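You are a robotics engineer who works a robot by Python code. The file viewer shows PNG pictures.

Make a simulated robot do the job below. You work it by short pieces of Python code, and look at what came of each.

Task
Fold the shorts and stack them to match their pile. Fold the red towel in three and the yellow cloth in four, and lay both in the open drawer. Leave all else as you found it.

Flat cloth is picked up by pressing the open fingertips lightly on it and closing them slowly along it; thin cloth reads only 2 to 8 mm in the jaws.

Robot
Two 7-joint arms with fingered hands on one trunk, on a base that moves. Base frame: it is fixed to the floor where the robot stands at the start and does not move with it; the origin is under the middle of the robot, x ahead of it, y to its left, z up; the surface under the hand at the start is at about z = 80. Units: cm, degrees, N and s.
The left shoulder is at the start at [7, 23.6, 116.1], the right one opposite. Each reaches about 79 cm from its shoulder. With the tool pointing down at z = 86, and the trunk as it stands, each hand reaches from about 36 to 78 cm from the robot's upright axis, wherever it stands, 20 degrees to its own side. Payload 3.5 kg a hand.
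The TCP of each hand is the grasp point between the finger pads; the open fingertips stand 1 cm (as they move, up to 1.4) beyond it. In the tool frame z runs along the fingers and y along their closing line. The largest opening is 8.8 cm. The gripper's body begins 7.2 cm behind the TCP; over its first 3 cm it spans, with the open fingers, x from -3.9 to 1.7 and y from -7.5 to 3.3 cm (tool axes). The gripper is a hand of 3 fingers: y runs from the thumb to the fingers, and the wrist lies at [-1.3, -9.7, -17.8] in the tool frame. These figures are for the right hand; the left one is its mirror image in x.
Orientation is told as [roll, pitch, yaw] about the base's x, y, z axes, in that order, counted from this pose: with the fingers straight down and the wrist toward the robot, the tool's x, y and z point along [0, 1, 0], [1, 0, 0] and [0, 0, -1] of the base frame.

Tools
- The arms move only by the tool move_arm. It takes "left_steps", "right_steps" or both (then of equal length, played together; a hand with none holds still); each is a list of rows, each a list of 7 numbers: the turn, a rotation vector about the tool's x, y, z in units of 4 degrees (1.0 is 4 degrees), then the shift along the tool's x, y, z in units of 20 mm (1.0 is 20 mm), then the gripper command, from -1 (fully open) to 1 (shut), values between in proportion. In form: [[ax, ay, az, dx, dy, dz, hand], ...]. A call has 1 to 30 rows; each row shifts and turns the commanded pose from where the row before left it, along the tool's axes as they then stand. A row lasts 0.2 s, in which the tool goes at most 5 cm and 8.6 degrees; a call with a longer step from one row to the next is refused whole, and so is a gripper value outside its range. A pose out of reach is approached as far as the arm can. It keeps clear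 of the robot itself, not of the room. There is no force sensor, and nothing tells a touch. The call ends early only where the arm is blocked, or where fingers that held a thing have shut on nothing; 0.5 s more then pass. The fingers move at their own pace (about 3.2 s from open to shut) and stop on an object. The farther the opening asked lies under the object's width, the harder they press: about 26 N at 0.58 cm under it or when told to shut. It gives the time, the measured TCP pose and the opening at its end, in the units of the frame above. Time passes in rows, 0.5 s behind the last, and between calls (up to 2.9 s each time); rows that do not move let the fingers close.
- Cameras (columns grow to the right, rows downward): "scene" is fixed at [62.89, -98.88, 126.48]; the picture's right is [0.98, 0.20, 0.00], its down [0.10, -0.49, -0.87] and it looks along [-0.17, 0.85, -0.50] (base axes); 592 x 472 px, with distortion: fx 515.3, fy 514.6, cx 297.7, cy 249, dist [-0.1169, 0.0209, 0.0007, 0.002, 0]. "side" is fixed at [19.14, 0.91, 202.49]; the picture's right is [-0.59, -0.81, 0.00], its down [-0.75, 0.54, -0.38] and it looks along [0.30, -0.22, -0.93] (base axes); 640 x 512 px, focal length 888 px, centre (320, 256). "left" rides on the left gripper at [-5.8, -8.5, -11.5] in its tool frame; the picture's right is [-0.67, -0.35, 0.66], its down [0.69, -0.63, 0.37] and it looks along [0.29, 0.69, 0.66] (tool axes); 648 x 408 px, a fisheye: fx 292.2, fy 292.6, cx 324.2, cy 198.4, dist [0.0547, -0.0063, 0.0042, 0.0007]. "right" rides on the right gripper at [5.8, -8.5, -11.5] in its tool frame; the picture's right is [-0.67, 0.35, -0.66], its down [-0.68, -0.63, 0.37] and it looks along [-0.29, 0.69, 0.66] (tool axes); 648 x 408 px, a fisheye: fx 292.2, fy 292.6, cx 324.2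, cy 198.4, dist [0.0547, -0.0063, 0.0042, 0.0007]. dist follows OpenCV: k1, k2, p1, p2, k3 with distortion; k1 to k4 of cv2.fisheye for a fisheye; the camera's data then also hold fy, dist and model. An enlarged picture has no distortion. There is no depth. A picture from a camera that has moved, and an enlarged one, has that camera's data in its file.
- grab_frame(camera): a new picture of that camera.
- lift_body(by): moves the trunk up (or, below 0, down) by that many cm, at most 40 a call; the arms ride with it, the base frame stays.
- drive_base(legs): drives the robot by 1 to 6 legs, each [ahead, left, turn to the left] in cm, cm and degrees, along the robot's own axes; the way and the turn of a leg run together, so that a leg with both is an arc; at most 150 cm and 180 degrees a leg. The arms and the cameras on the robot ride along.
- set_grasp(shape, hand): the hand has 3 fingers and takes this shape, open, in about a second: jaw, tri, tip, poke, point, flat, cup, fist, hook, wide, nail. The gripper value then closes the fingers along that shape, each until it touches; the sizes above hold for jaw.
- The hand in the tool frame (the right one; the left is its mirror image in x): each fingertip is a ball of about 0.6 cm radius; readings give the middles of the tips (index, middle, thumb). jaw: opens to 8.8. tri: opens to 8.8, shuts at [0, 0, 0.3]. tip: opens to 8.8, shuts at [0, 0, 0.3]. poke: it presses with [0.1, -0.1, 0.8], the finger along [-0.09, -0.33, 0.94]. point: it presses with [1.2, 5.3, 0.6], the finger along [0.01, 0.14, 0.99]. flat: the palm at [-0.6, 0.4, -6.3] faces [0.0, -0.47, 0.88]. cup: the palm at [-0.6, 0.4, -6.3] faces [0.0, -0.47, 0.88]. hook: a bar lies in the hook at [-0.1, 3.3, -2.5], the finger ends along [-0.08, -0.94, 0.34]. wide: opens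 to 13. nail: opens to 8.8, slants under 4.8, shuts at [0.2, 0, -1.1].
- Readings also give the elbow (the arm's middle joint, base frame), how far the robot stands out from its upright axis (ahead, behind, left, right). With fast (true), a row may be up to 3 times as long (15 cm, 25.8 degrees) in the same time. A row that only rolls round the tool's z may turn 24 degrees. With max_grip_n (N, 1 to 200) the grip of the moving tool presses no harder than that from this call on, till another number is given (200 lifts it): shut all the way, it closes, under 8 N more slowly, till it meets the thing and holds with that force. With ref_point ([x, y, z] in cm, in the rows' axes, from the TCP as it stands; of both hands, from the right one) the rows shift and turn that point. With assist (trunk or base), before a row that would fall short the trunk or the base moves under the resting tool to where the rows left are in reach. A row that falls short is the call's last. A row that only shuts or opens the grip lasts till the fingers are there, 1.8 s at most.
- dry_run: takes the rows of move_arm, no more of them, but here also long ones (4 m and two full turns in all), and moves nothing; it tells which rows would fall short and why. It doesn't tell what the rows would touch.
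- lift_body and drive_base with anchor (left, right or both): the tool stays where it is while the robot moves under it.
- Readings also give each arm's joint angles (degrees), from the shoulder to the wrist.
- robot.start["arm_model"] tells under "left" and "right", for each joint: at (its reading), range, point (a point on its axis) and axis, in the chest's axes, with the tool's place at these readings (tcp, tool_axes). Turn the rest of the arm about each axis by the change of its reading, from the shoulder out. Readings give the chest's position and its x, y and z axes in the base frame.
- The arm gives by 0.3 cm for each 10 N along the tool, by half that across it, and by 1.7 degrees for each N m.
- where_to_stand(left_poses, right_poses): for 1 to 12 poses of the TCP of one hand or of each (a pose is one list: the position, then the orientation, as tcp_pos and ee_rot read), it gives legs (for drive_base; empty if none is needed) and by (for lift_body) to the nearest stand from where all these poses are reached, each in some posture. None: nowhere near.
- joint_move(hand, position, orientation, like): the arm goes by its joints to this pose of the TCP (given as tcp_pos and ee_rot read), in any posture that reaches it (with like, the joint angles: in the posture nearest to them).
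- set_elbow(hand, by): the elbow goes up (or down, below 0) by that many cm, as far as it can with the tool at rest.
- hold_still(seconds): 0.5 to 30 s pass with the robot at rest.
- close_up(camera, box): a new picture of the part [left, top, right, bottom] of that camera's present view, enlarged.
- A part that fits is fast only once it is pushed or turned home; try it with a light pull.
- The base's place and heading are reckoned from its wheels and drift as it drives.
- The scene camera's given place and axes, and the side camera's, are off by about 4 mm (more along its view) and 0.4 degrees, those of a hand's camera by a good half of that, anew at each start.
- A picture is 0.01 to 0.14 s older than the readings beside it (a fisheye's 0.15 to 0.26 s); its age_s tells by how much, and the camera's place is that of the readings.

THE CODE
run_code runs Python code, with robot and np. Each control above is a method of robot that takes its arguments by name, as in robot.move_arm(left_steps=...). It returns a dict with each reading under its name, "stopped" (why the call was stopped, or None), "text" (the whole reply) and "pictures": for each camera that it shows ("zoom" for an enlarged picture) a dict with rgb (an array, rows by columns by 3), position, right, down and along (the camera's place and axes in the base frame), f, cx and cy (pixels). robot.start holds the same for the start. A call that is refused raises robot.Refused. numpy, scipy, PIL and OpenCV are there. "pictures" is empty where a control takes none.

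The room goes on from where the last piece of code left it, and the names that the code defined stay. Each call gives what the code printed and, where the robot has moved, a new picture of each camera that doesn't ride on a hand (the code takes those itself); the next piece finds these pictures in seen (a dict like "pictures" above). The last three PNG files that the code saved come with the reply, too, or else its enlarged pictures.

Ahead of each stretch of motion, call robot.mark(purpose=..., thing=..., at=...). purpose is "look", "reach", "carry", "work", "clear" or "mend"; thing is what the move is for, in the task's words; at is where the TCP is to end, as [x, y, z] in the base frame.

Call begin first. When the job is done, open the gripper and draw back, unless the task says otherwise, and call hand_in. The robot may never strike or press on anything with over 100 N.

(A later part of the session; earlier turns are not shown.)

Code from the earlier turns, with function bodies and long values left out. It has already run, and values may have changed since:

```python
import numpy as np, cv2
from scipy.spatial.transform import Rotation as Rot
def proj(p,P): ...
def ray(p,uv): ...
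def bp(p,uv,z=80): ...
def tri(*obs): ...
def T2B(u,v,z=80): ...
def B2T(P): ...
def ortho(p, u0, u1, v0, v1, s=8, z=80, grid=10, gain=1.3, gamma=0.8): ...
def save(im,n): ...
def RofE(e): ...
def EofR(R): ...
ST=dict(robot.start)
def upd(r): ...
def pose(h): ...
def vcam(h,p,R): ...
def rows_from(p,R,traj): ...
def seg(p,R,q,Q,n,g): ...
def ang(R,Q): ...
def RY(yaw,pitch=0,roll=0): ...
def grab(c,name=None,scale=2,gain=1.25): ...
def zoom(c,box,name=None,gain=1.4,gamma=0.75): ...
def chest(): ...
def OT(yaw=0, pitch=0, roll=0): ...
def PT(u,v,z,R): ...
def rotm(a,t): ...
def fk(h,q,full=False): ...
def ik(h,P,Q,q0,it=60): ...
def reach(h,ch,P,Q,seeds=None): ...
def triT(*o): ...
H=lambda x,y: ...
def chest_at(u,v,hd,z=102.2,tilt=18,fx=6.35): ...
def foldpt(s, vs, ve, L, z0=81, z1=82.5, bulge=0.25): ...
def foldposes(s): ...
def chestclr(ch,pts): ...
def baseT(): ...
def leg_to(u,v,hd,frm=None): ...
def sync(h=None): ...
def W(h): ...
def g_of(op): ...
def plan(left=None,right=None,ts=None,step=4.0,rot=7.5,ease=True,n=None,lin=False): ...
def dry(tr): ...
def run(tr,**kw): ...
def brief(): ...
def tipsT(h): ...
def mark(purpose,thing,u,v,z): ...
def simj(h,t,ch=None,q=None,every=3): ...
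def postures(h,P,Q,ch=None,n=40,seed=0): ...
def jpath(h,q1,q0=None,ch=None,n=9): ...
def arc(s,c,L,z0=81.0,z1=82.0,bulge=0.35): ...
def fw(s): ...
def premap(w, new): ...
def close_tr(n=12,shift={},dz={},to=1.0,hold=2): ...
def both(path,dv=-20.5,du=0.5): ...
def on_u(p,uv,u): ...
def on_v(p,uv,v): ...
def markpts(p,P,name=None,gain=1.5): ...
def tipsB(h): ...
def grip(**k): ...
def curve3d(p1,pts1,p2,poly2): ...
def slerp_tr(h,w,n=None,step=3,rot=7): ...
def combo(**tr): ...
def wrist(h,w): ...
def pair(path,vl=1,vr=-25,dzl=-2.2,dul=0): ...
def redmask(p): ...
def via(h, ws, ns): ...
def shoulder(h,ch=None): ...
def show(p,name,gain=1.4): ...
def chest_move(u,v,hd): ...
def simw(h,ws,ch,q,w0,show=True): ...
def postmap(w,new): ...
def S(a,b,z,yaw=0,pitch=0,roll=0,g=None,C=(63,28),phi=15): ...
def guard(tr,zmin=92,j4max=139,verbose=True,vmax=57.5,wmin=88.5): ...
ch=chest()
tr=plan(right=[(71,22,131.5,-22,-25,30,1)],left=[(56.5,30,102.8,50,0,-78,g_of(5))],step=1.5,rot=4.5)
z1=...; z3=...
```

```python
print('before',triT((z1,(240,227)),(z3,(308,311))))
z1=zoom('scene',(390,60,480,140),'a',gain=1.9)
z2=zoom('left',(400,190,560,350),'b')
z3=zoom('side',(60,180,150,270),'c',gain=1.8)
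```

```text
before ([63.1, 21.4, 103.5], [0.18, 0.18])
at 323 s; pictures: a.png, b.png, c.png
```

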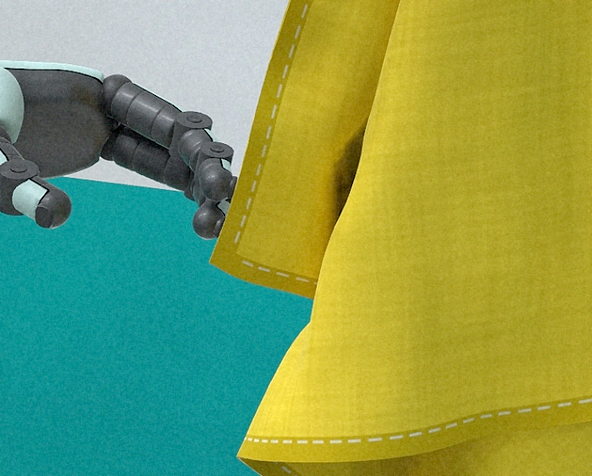

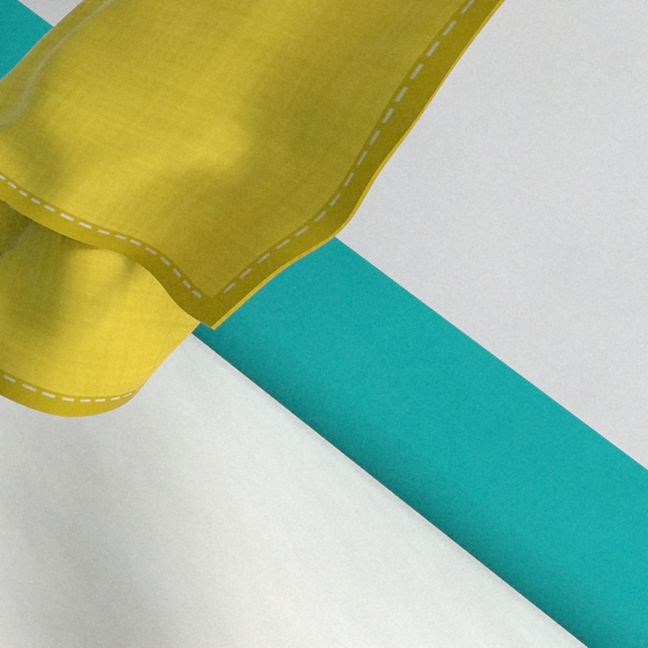

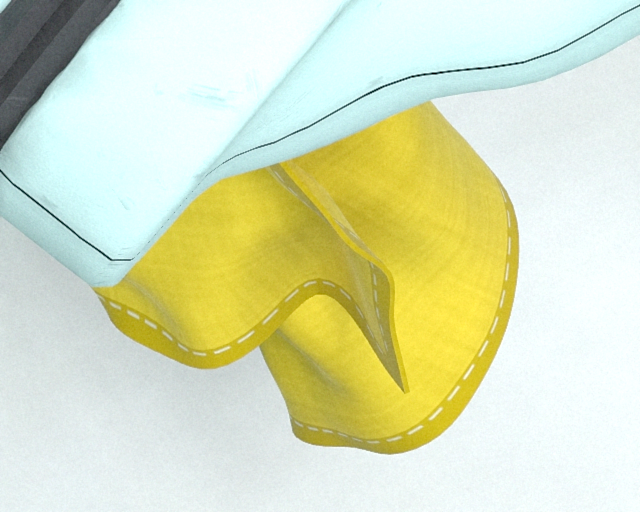

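```python
print('B',triT((z1,(210,262)),(z3,(406,392))),triT((z1,(210,262)),(z2,(213,329))),triT((z3,(406,392)),(z2,(213,329))))
print('BC');print(curve3d(z1,[(240,278),(275,289),(312,297)],z3,[(406,392),(385,360),(365,325),(345,300),(320,292),(300,302),(270,335),(240,358),(205,368)]))
print('AB');print(curve3d(z1,[(225,220),(243,165),(262,95)],z3,[(406,392),(398,345),(393,310),(390,275),(365,250),(335,220),(290,165)]))
print('tips',tipsT('left'))
s=grab('side');zt=zoom('side',(0,280,100,380),'a',gain=1.8)
for t in tipsT('left'): print(proj(zt,T2B(*t)).round(),proj(z1,T2B(*t)).round())
```

```text
B ([63.3, 21.3, 103.5], [0.0, 0.0]) ([63.3, 20.6, 103.4], [0.23, 0.23]) ([63.0, 21.0, 103.5], [0.34, 0.34])
BC
[[ 64.2   21.6  103.     0.  ]
 [ 65.2   21.9  102.8    0.01]
 [ 66.3   22.5  102.5    0.  ]]
AB
[[ 63.7   21.1  104.9    0.01]
 [ 64.1   20.8  106.7    0.  ]
 [ 64.4   21.   108.7    0.  ]]
tips [[ 58.88  32.02 103.26]
 [ 58.64  32.09 101.95]
 [ 54.77  27.33 102.81]]
[186. 119.] [203. 187.]
[201. 148.] [193. 224.]
[419. 243.] [ 40. 212.]
at 326 s; pictures: a.png
```

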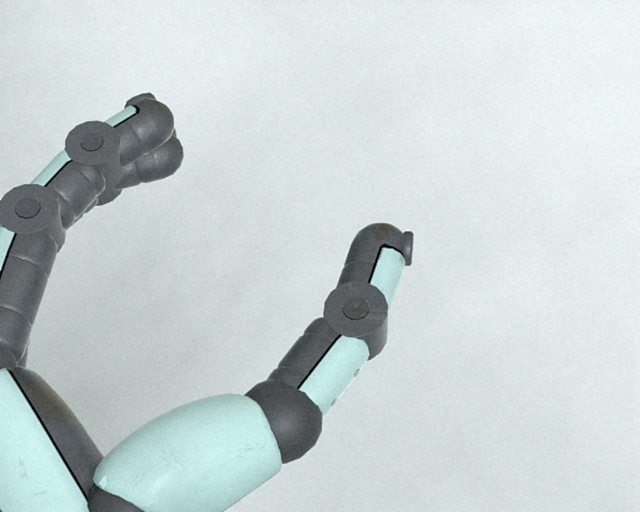

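```python
t1=triT((zt,(150,121)),(z1,(217,184)));t3=triT((zt,(381,246)),(z1,(53,208)))
print(t1,t3,np.array(t1[0])-tipsT('left')[0],np.array(t3[0])-tipsT('left')[2])
```

```text
([59.1, 32.8, 103.2], [0.0, 0.0]) ([54.9, 28.2, 102.8], [0.02, 0.02]) [ 0.22  0.78 -0.06] [ 0.13  0.87 -0.01]
at 326 s; pictures: none, as the robot has not moved
```

```python
g=g_of(3.6)
tr=plan(left=[(58.5,24,104.2,60,0,-79,g),(61.6,21.1,104.3,65,0,-80,g),(64.6,20.7,104.4,65,0,-80,g)],step=1.8)
if guard(tr) and dry(tr):
    mark('reach','yellow cloth',64.6,20.7,104.4)
    r=run(tr);brief()
    z1=zoom('scene',(390,60,480,140),'a',gain=1.9)
    z2=zoom('left',(270,150,430,310),'b')
    z3=zoom('side',(50,180,150,290),'c',gain=1.8)
```

```text
left elbow low 999 wrist low 105 vmax 35 j4 135 lim 3 err 0.0 end [ 16. -20. -31. 114. -24. -61. 118.] [21. 23. 90.] OK
9 rows: every row is in reach
left cmd [ 64.6  20.7 104.4  65.    0.  -80.    0.2] err [ 0.05 -0.17  0.03] 0.4 open 3.67 J [ 31  -1 -42 115 -14 -80 147] elb [26. 34. 90.]
right cmd [ 71.   22.  131.5 -22.  -25.   30.    1. ] err [-0.02 -0.21  0.02] 0.2 open 0.16 J [ 117   48  -65   98   97 -134  160] elb [ 58.  -9. 133.]
at 332 s; pictures: scene, side, a.png, b.png, c.png
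```

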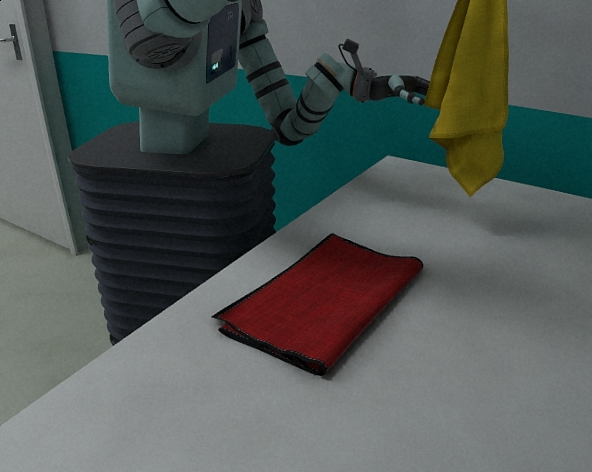

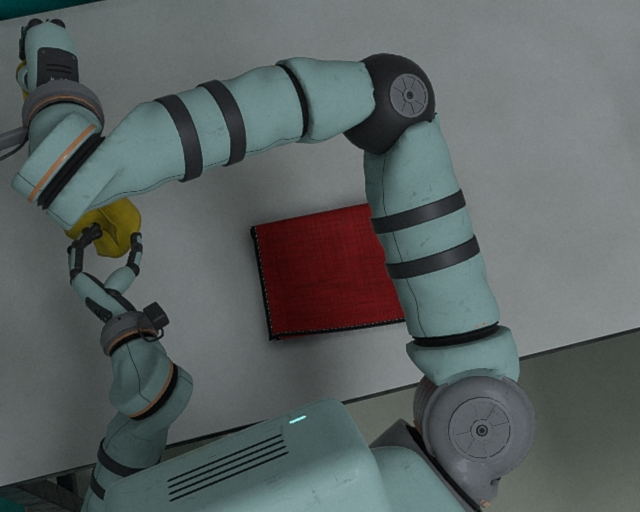

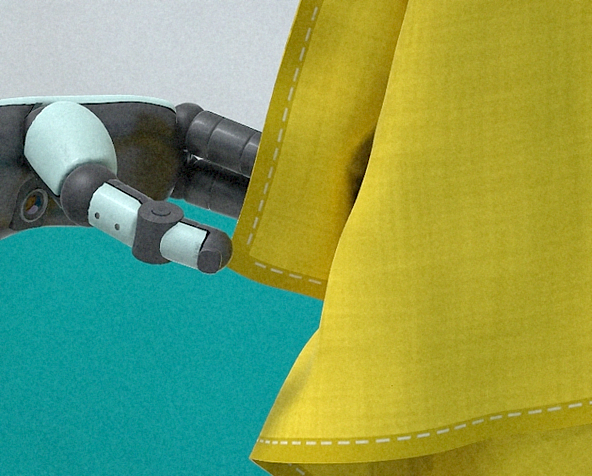

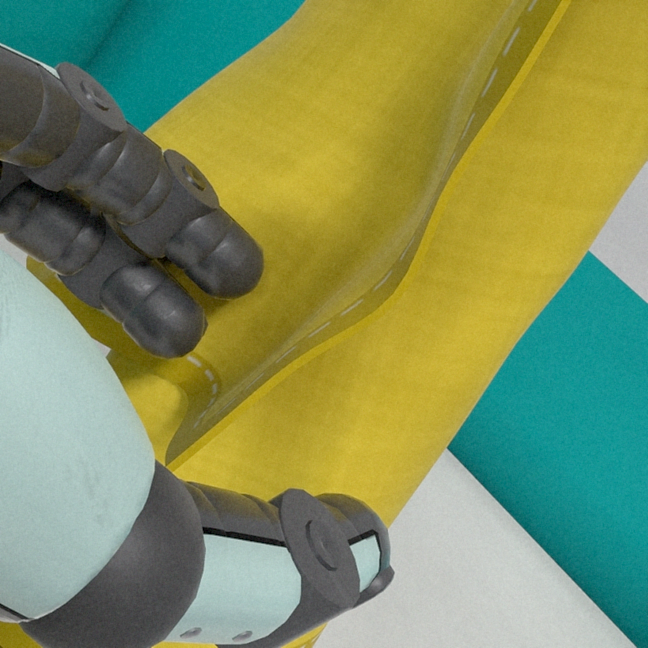

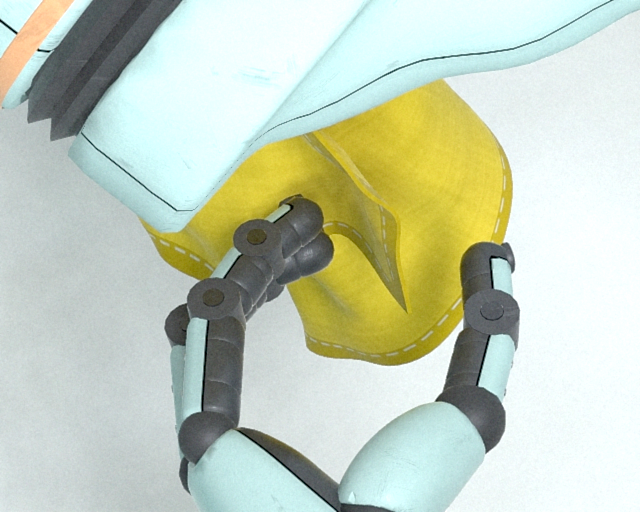

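```python
tr=plan(left=[(65.0,20.7,104.4,65,0,-80,1)],n=7,ease=False)
tr['left']+=[tr['left'][-1]]
r=run(tr);brief();print(tipsT('left'))
z1=zoom('scene',(390,60,480,140),'a',gain=1.9)
z2=zoom('left',(270,150,430,310),'b')
z3=zoom('side',(50,180,150,290),'c',gain=1.8)
```

```text
left cmd [ 65.   20.7 104.4  65.    0.  -80.    1. ] err [-0.02 -0.28  0.01] 0.4 open 0.27 J [ 32  -1 -41 114 -14 -80 147] elb [26. 33. 90.]
right cmd [ 71.   22.  131.5 -22.  -25.   30.    1. ] err [-0.01 -0.21  0.01] 0.2 open 0.16 J [ 117   48  -65   98   97 -134  160] elb [ 58.  -9. 133.]
[[ 65.52  20.8  104.8 ]
 [ 65.19  20.95 103.56]
 [ 64.83  20.45 104.28]]
at 339 s; pictures: scene, side, a.png, b.png, c.png
```

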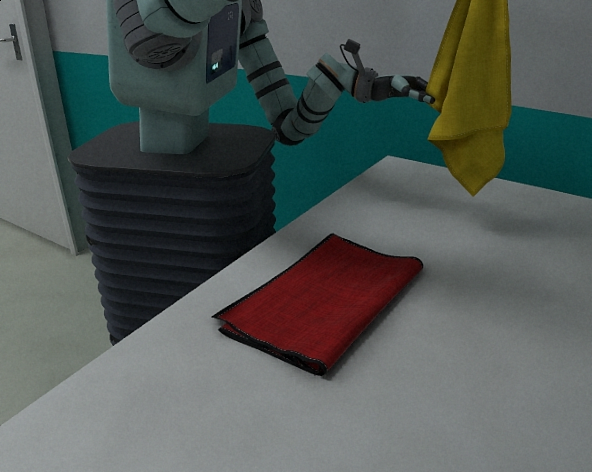

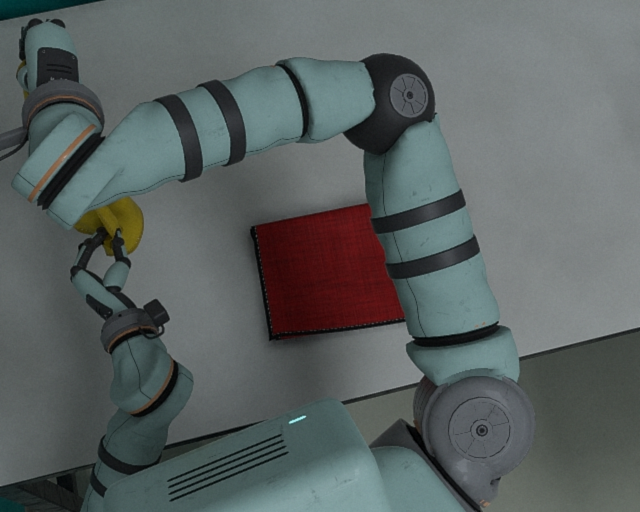

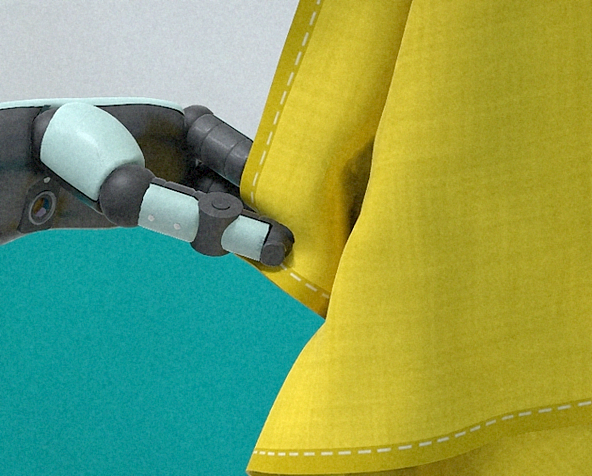

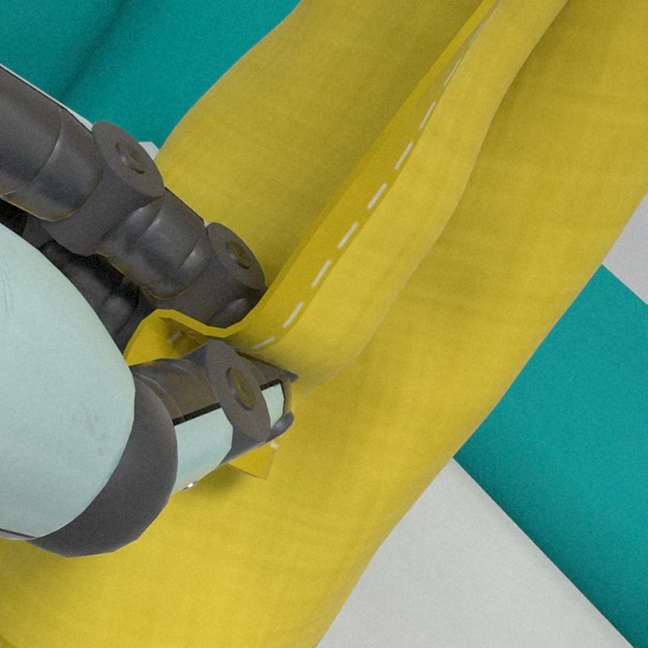

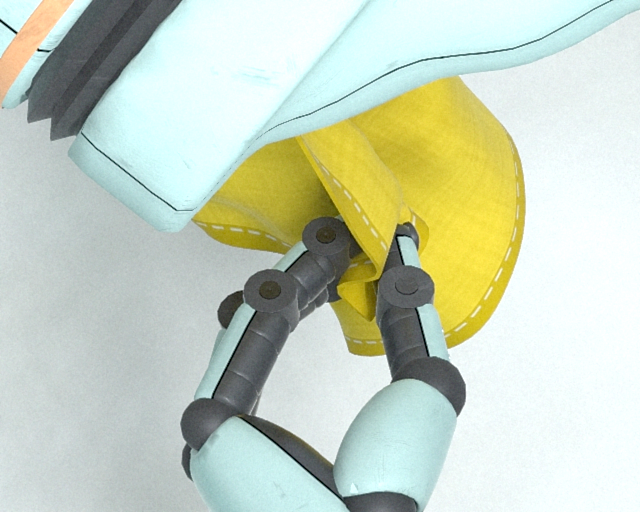

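```python
def SY(a,b,z,yaw=0,pitch=0,roll=0,g=1): return S(a,b,z,yaw,pitch,roll,g,C=(65,28.5),phi=15)
R=[(69,18,126,0,-18,22,1),SY(-5,-13.9,117,4,-10,12)]
L=[(62,32,108,40,-3,-52,1),SY(-5,13.9,117,0,-8,-14)]
tr=plan(left=L,right=R,step=2.2,rot=6)
print([round(float(np.linalg.norm(a[0]-b[0])),1) for a,b in zip(tr['left'],tr['right'])])
if guard(tr) and dry(tr):
    mark('work','yellow cloth',60,27,117)
    r=run(tr);r=upd(robot.hold_still(seconds=1.5));brief()
    b=grab('left','b');a=grab('right','a')
    z1=zoom('scene',(330,0,540,210),'c',gain=1.9)
```

```text
[27.3, 26.3, 25.5, 24.9, 24.4, 24.0, 23.8, 23.8, 23.9, 24.2, 24.6, 25.3, 26.1, 27.2, 27.8]
left elbow low 999 wrist low 107 vmax 57 j4 124 lim 20 err 0.0 end [  67.   47.  -15.  116.  104. -126.   97.] [ 29.  57. 112.] OK
right elbow low 124 wrist low 132 vmax 18 j4 127 lim 15 err 0.0 end [  89.   68.  -47.  127.  101. -108.  119.] [ 59. -22. 124.] OK
15 rows: every row is in reach
STOPPED stopped in row 15 (left hand): the arm was blocked; the commanded pose is now the measured one
left cmd [ 57.7  39.2 115.   19.3  -7.2 -21.3   1. ] err [ 0.   -0.01 -0.01] 0.1 open 0.12 J [  64   49  -18  118   97 -115  100] elb [ 28.  57. 111.]
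right cmd [ 64.9  14.3 118.7  16.1 -11.6  13.8   1. ] err [-0.01  0.01  0.01] 0.1 open 0.16 J [  91   67  -47  125  101 -110  122] elb [ 59. -21. 124.]
at 348 s; pictures: scene, side, b.png, a.png, c.png
```

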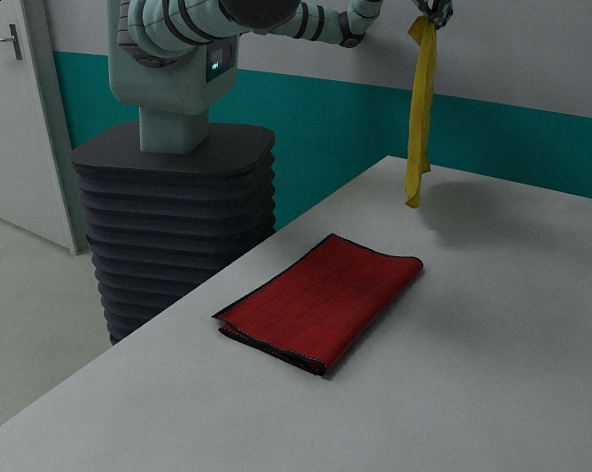

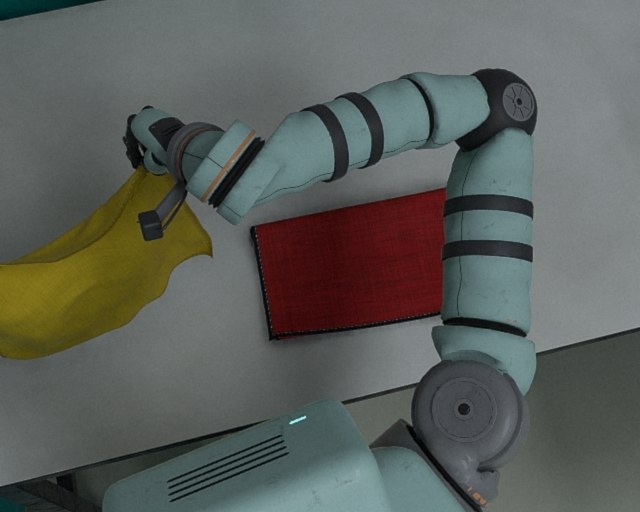

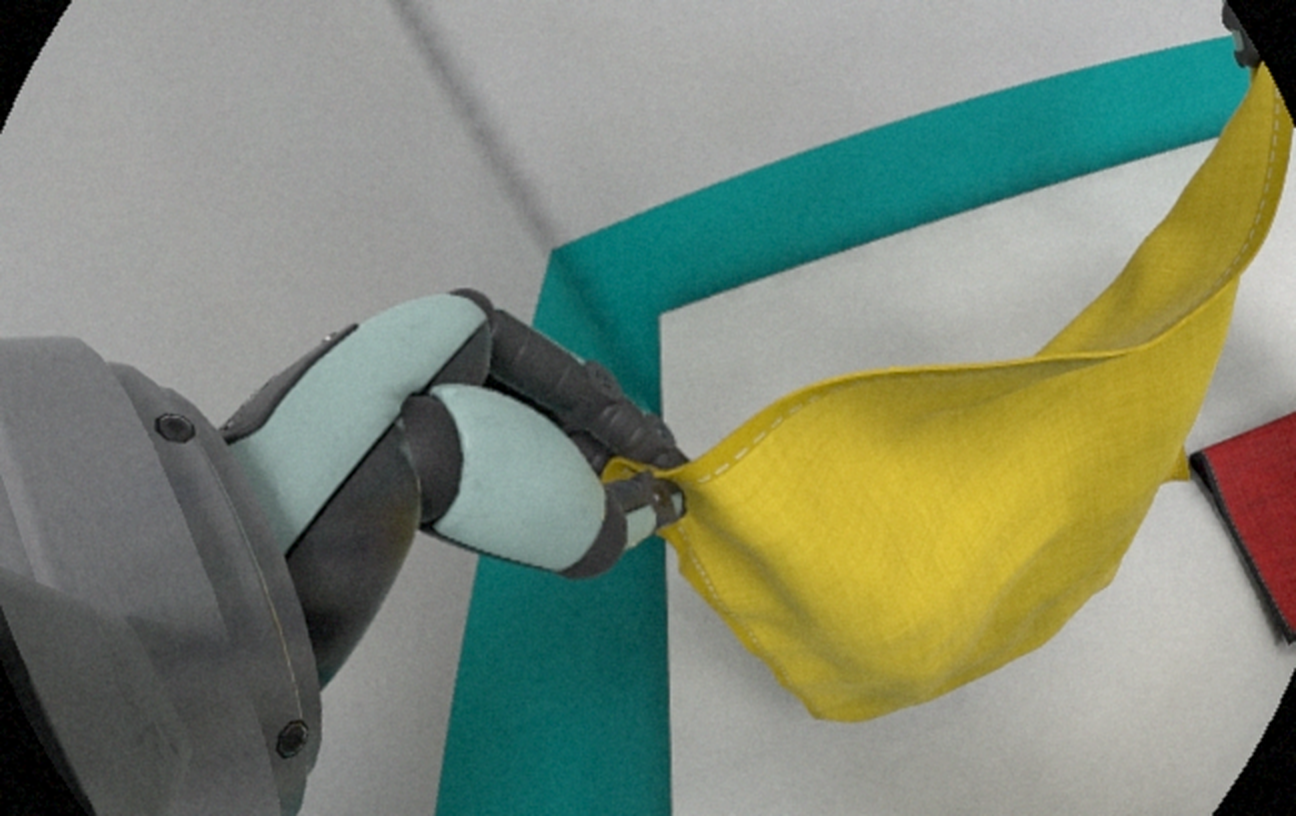

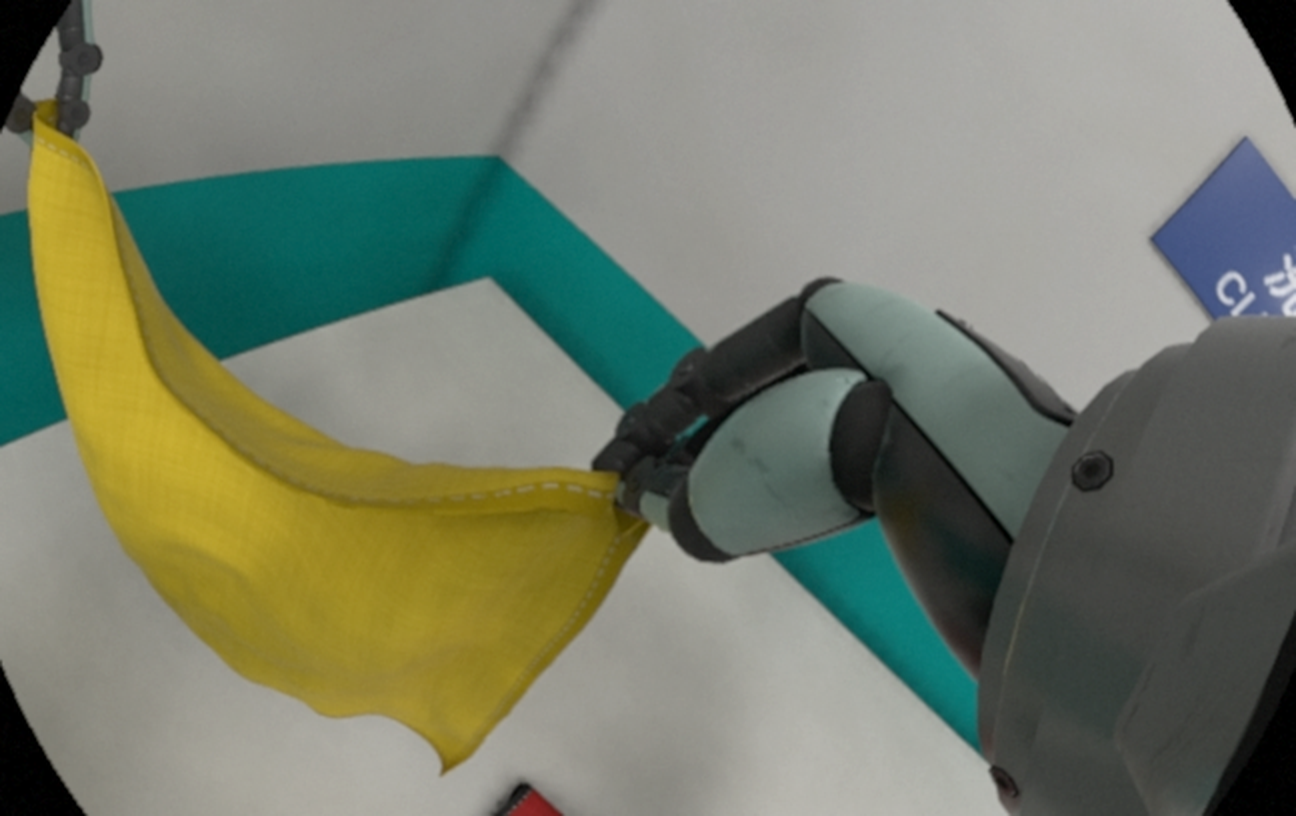

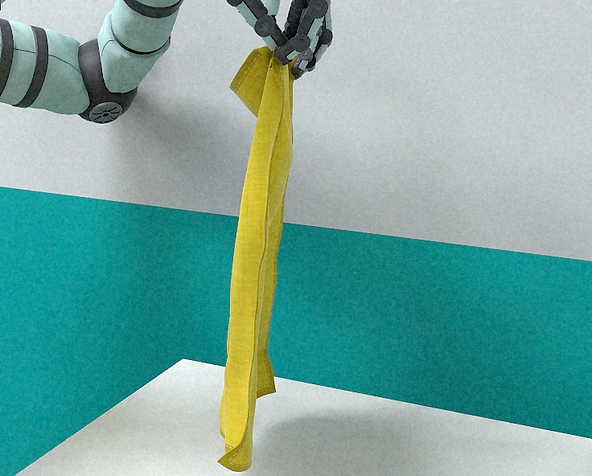

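```python
def elbow_circle(h):
    ch=chest();q=np.array(ST[h+'_joint angles']);p,R,pts,ax=fk(h,q,True)
    s,e,w=[B2T(pts[i]@ch[1].T+ch[0]) for i in (1,3,5)];a=(w-s)/np.linalg.norm(w-s)
    for d in range(-75,76,15): print(d,(s+Rot.from_rotvec(a*np.radians(d)).apply(e-s)).round(),end='; ')
elbow_circle('left')
guard.__defaults__=(92,139,True,52.5,88.5)
mark('mend','yellow cloth',57.7,39.2,115)
r=upd(robot.set_elbow(hand='left',by=-11));print(r['stopped']);brief()
```

```text
-75 [ 39.  32. 104.]; -60 [ 38.  37. 102.]; -45 [ 36.  43. 102.]; -30 [ 34.  49. 104.]; -15 [ 31.  53. 107.]; 0 [ 28.  57. 111.]; 15 [ 25.  59. 116.]; 30 [ 23.  60. 121.]; 45 [ 21.  60. 127.]; 60 [ 19.  57. 133.]; 75 [ 19.  54. 138.]; None
left cmd [ 57.7  39.2 115.   19.3  -7.2 -21.3   1. ] err [ 0.09 -0.05 -0.01] 0.1 open 0.12 J [  61   21    2  118  104 -155  108] elb [ 34.  47. 103.]
right cmd [ 64.9  14.3 118.7  16.1 -11.6  13.8   1. ] err [-0.01  0.04  0.04] 0.1 open 0.16 J [  91   67  -47  125  101 -110  122] elb [ 59. -21. 124.]
at 349 s; pictures: scene, side
```

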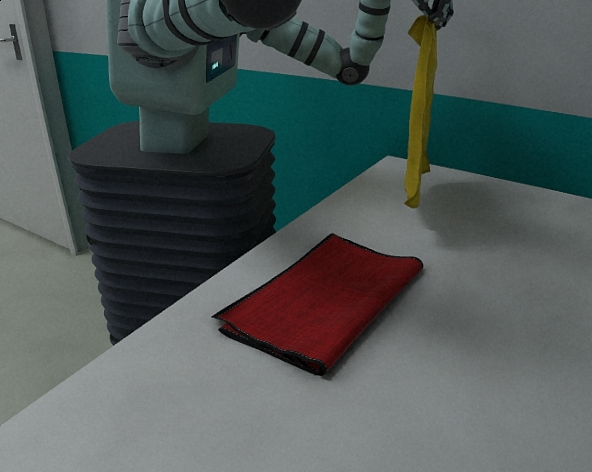

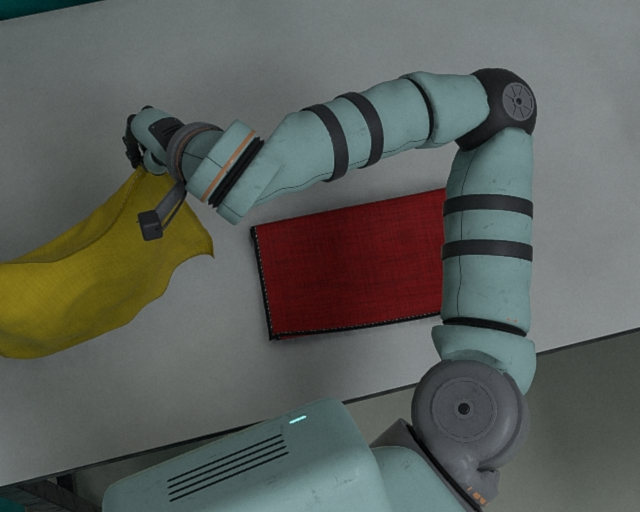

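```python
z1=zoom('scene',(380,140,460,215),'a',gain=1.9)
z3=zoom('side',(0,150,240,370),'b',gain=1.8)
z2=zoom('left',(300,150,648,408),'c')
```

```text
at 353 s; pictures: a.png, b.png, c.png
```

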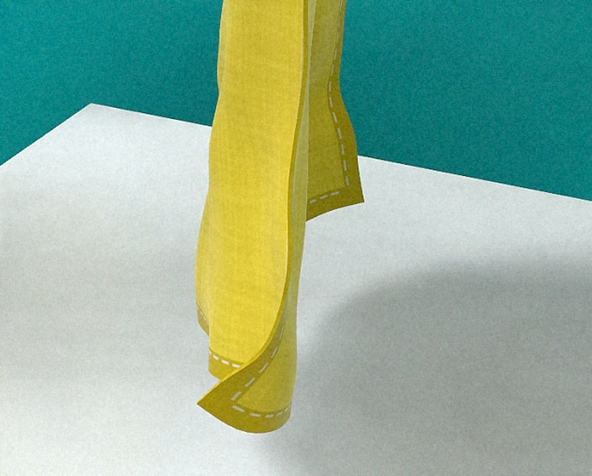

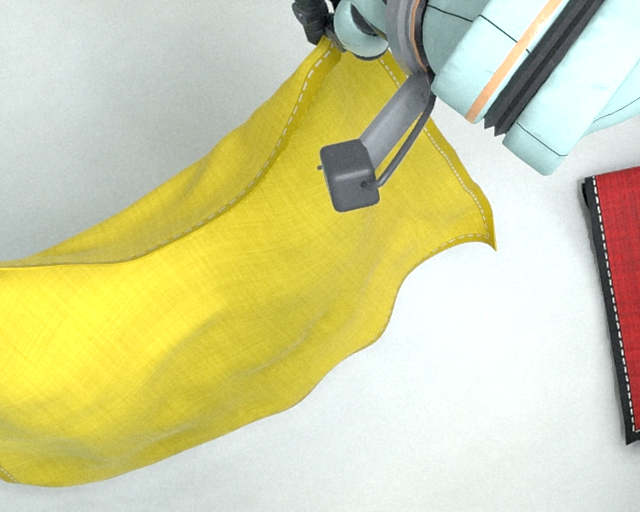

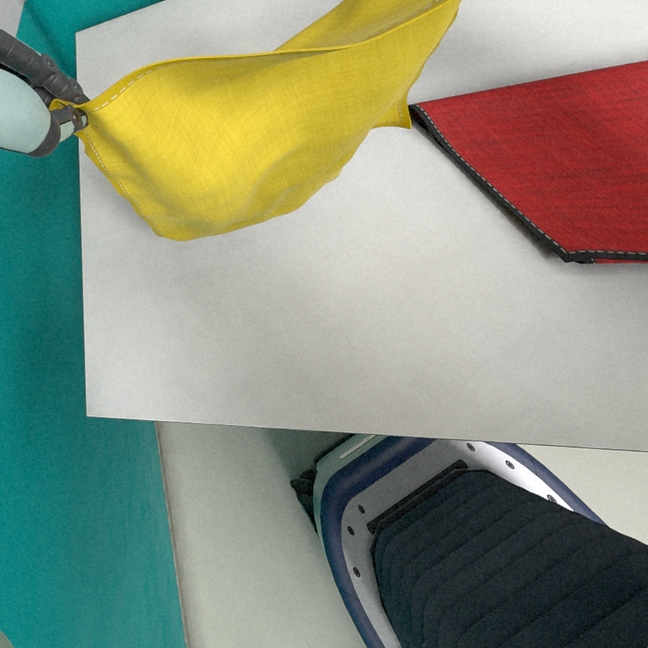

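```python
print('D',triT((z1,(196,404)),(z3,(496,250))),triT((z1,(196,404)),(z2,(411,128))))
for z in (83,84,85,86): print('C?',z,B2T(bp(z1,[(363,203)],z)).round(1))
ar=grab('right')
hem=curve3d(z2,[(100,98),(130,75),(160,62),(200,57),(250,55),(300,51),(350,45),(390,27),(420,10)],ar,[H(600,492),H(540,488),H(470,505),H(400,510),H(330,500),H(260,472),H(200,425),H(155,370),H(130,295),H(112,205),H(88,150),H(50,125)])
print(hem)
P=np.vstack([W('left')[:3],hem[:,:3],W('right')[:3]]);print(np.linalg.norm(np.diff(P,axis=0),axis=1).sum(),np.linalg.norm(P[0]-P[-1]))
print('wall',B2T(bp(z2,[(157,425),(172,520),(186,640)],0)).round(1),'table',B2T(bp(z2,[(76,33),(86,416),(647,452)],80.1)).round(1))
```

```text
D ([65.9, 11.0, 88.1], [0.01, 0.01]) ([66.1, 10.5, 88.3], [0.07, 0.07])
C? 83 [[60.3 41.4 83. ]]
C? 84 [[61.1 38.9 84. ]]
C? 85 [[61.9 36.4 85. ]]
C? 86 [[62.7 33.8 86. ]]
[[ 60.    38.3  113.8    0.02]
 [ 59.1   35.9  115.9    0.01]
 [ 58.9   34.3  116.4    0.  ]
 [ 59.    32.3  115.9    0.03]
 [ 58.7   30.1  115.3    0.  ]
 [ 58.5   28.1  114.8    0.  ]
 [ 61.8   23.2  110.3    0.  ]
 [ 58.5   24.7  114.8    0.  ]
 [ 58.1   24.3  115.8    0.  ]]
40.94218132593434 26.158532068906307
wall [[34.9 63.8  0. ]
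 [20.5 63.4  0. ]
 [ 7.  64.   0. ]] table [[119.   53.6  80.1]
 [ 43.8  53.4  80.1]
 [ 44.   10.7  80.1]]
at 356 s; pictures: none, as the robot has not moved
```

```python
def SY(a,b,z,yaw=0,pitch=0,roll=0,g=1): return S(a,b,z,yaw,pitch,roll,g,C=(65,27.5),phi=15)
new=np.array([8.5,3.5,22.5]);chn=chest_move(*new)
l0=np.array(postmap(W('left'),new))[:6];r0=np.array(postmap(W('right'),new))[:6]
Lw=[SY(-13.5,14.4,113.5,4,-22,-8),SY(-6,14.4,109,4,-18,-8),SY(8,14.4,96,4,-8,-8),SY(-6,14.4,83,0,-28,-10)]
Rw=[SY(-13.5,-14.4,113.5,2,-12,10),SY(-6,-14.4,109,2,-10,10),SY(8,-14.4,96,2,-5,10),SY(-6,-14.4,83,2,-10,12)]
simw('left',Lw,chn,ST['left_joint angles'],l0);simw('right',Rw,chn,ST['right_joint angles'],r0);print(leg_to(*new))
```

```text
l [ 48  38 114  19 -22  -8] q [  52   11    5  130   76 -152   80] elb [26 39 98] vmax 42 zl 999 j4 130 e 0.0
l [ 55  40 109  19 -18  -8] q [  52   14    1  113   57 -123   62] elb [25 40 98] vmax 40 zl 999 j4 125 e 0.0
l [69 43 96 19 -8 -8] q [ 63  15  -8  60  42 -79  40] elb [ 29  40 103] vmax 41 zl 999 j4 107 e 0.0
l [ 55  40  83  15 -28 -10] q [ 20  18 -15  98  24 -46  31] elb [10 39 89] vmax 40 zl 999 j4 98 e 0.0
r [ 56  10 114  17 -12  10] q [  88   65  -52  132   95 -112  128] elb [ 52 -25 123] vmax -25 zl 123 j4 132 e 0.0
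r [ 63  12 109  17 -10  10] q [  78   59  -51  118   82 -101  111] elb [ 53 -24 118] vmax -24 zl 118 j4 128 e 0.0
r [76 16 96 17 -5 10] q [ 72  42 -54  76  66 -72  79] elb [ 53 -17 111] vmax -17 zl 111 j4 113 e 0.0
r [ 63  12  83  17 -10  12] q [ 47  46 -59 106  34 -74 105] elb [ 48 -24 102] vmax -18 zl 102 j4 106 e 0.0
[-8.31, -1.18, 0.1]
at 356 s; pictures: none, as the robot has not moved
```

```python
mark('work','yellow cloth',52,24,115)
r=upd(robot.drive_base(legs=[[-8.3,-1.2,0]]));print(r['stopped']);sync();print(baseT())
tr=plan(left=[SY(-13.5,14.3,115,4,-22,-8)],right=[SY(-13.5,-14.3,114.6,2,-12,10)],step=1.2,rot=4)
if guard(tr) and dry(tr):
    r=run(tr);r=upd(robot.hold_still(seconds=1.0));brief()
    b=grab('left','b');a=grab('right','a')
    z1=zoom('scene',(270,20,480,230),'c',gain=1.9)
```

```text
None
[ 8.76  3.5  22.5 ]
left elbow low 999 wrist low 129 vmax 42 j4 129 lim 6 err 0.0 end [  55.   14.    5.  129.   82. -155.   86.] [ 26.  40. 100.] OK
right elbow low 123 wrist low 130 vmax 2 j4 131 lim 13 err 0.0 end [  89.   65.  -52.  131.   97. -112.  127.] [ 52. -25. 123.] OK
6 rows: every row is in reach
left cmd [ 48.3  37.8 115.   19.  -22.   -8.    1. ] err [ 0.06  0.05 -0.03] 0.4 open 0.12 J [  55   27   -1  130   85 -145   92] elb [ 24.  46. 102.]
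right cmd [ 55.7  10.2 114.6  17.  -12.   10.    1. ] err [0.04 0.1  0.01] 0.3 open 0.16 J [  90   65  -52  131   98 -113  128] elb [ 52. -25. 124.]
at 361 s; pictures: scene, side, b.png, a.png, c.png
```

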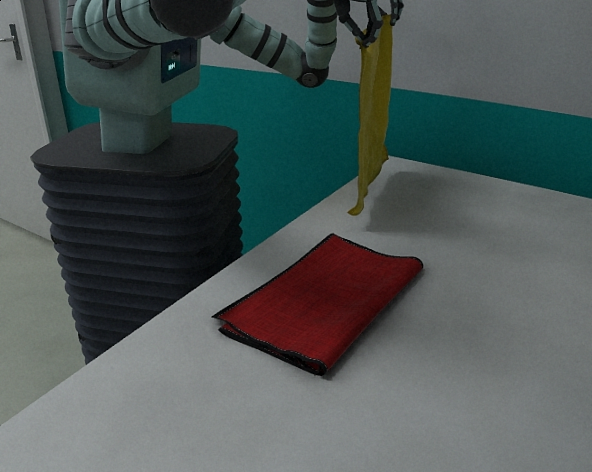

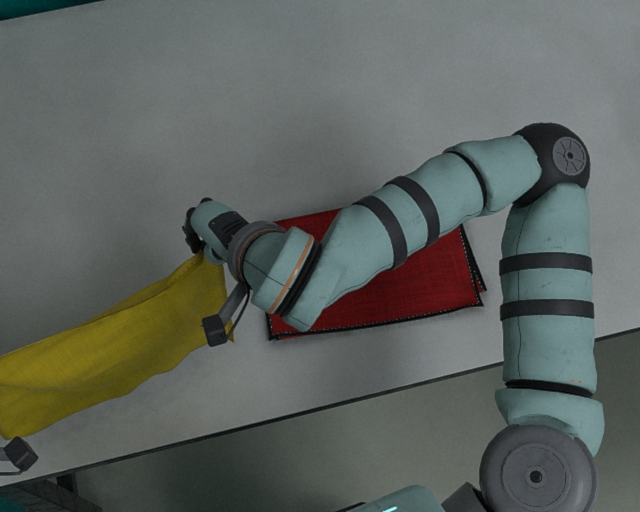

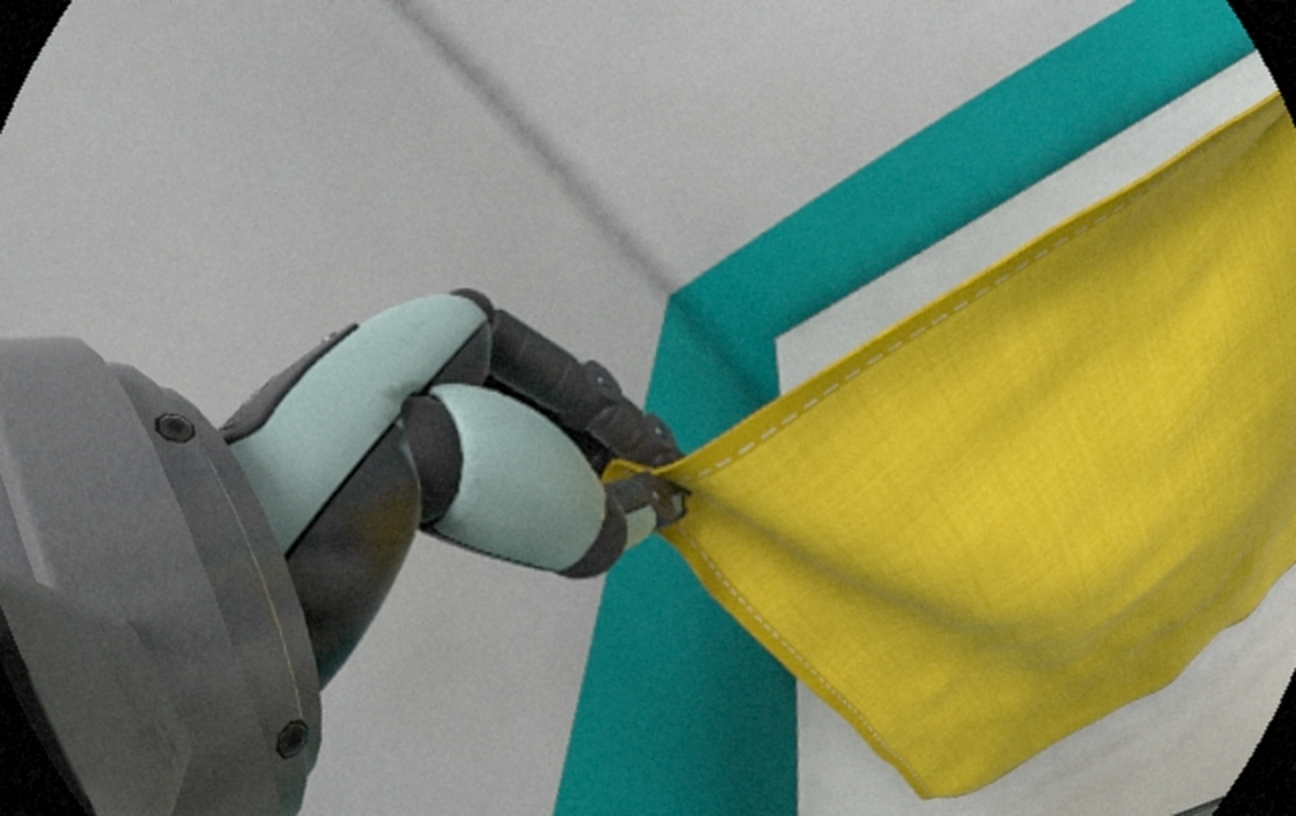

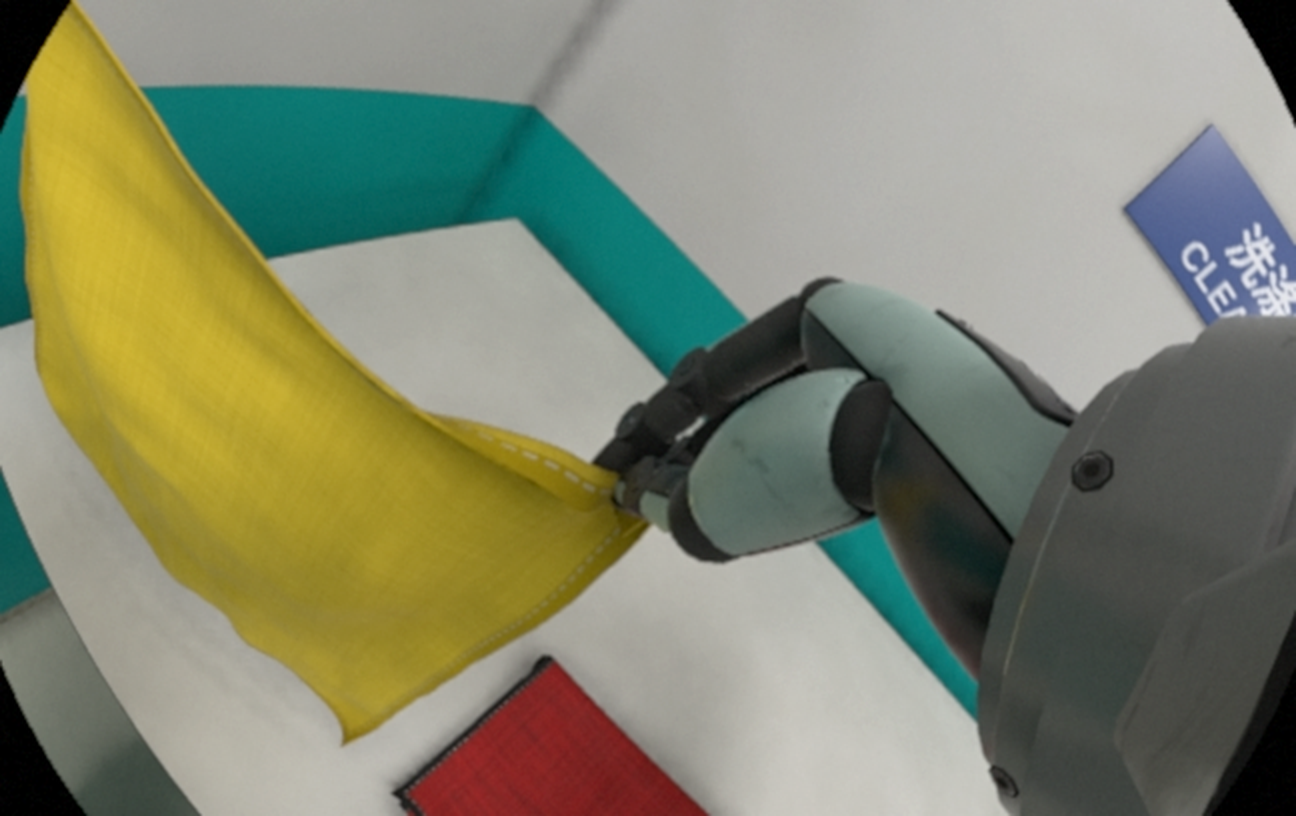

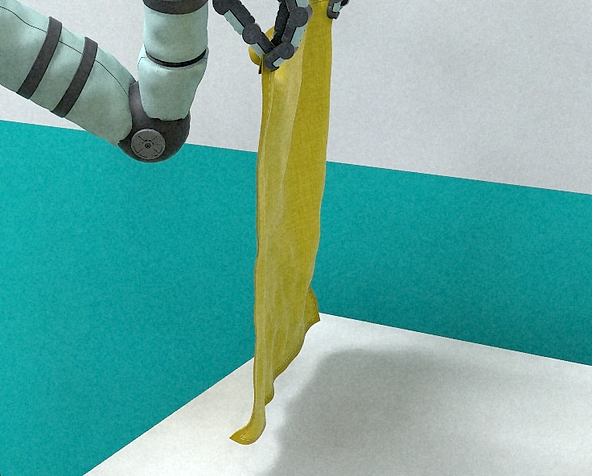

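```python
z1=zoom('scene',(335,145,415,222),'a',gain=1.9)
z3=zoom('side',(0,290,250,460),'b',gain=1.8)
z2=zoom('left',(400,260,620,408),'c')
```

```text
at 362 s; pictures: a.png, b.png, c.png
```

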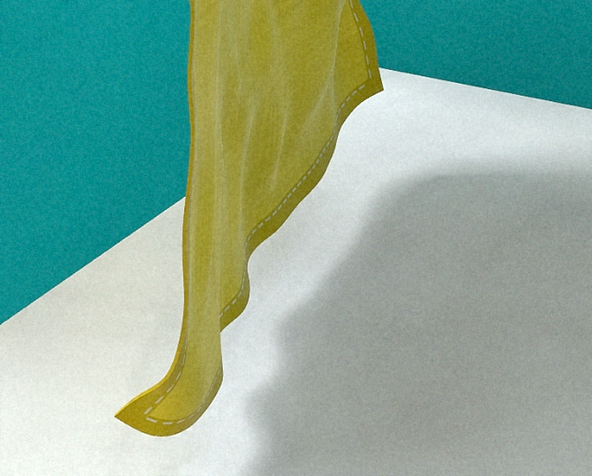

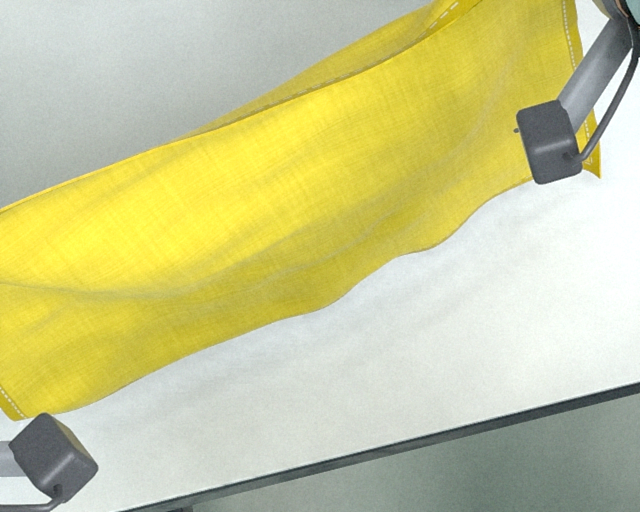

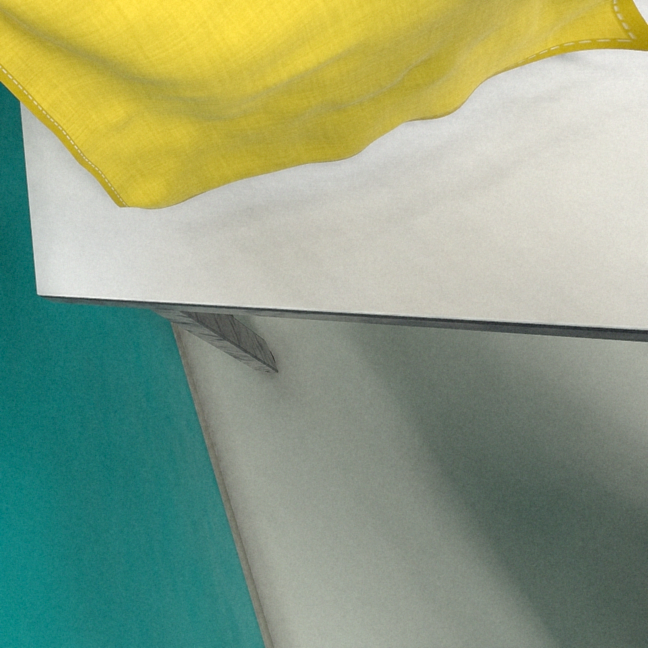

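```python
print('D',triT((z1,(114,417)),(z3,(601,179))))
print(curve3d(z1,[(160,436),(200,412),(222,380),(240,315),(250,250),(300,205),(335,150),(383,90)],z3,[(601,179),(570,172),(525,183),(480,208),(440,243),(400,255),(360,280),(325,307),(270,322),(200,350),(130,383),(70,410),(20,420),(10,400)]))
for z in (82,83,84,85): print('C?',z,B2T(bp(z1,[(383,90)],z)).round(1))
```

```text
D ([54.4, 10.9, 83.3], [0.04, 0.04])
[[55.4  12.3  82.4   0.  ]
 [55.5  14.8  82.2   0.01]
 [54.2  19.1  81.3   0.  ]
 [53.1  22.4  82.2   0.  ]
 [51.2  27.   82.6   0.  ]
 [50.8  32.   82.5   0.  ]
 [49.7  37.3  82.7   0.02]
 [49.1  43.1  83.2   0.01]]
C? 82 [[47.8 46.1 82. ]]
C? 83 [[48.9 43.6 83. ]]
C? 84 [[49.9 41.  84. ]]
C? 85 [[51.  38.4 85. ]]
at 362 s; pictures: none, as the robot has not moved
```

```python
Lw=[SY(-12,14.3,112.6,4,-22,-8),SY(-8,14.3,110.6,4,-20,-8),SY(-2,14.3,107.5,4,-17,-8)]
Rw=[SY(-12,-14.3,112.6,2,-12,10),SY(-8,-14.3,110.8,2,-11,10),SY(-2,-14.3,107.7,2,-10,10)]
tr=plan(left=Lw,right=Rw,step=1.2)
if guard(tr) and dry(tr):
    mark('work','yellow cloth',63,27,107.5)
    r=run(tr);brief()
    z3=zoom('side',(0,240,270,460),'b',gain=1.8)
    z1=zoom('scene',(330,110,460,235),'a',gain=1.9)
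    b=grab('left','c')
```

```text
left elbow low 999 wrist low 121 vmax 45 j4 129 lim 15 err 0.0 end [  54.   22.   -7.  102.   56. -109.   61.] [ 25.  43. 100.] OK
right elbow low 116 wrist low 123 vmax 5 j4 131 lim 13 err 0.0 end [ 77.  56. -51. 108.  77. -95. 103.] [ 53. -22. 116.] OK
13 rows: every row is in reach
left cmd [ 59.4  40.8 107.5  19.  -17.   -8.    1. ] err [0.1  0.08 0.04] 0.3 open 0.12 J [  54   22   -6  103   56 -109   61] elb [ 25.  43. 100.]
right cmd [ 66.8  13.2 107.7  17.  -10.   10.    1. ] err [ 0.03  0.08 -0.01] 0.2 open 0.16 J [ 78  56 -52 109  77 -96 104] elb [ 53. -23. 117.]
at 366 s; pictures: scene, side, b.png, a.png, c.png
```

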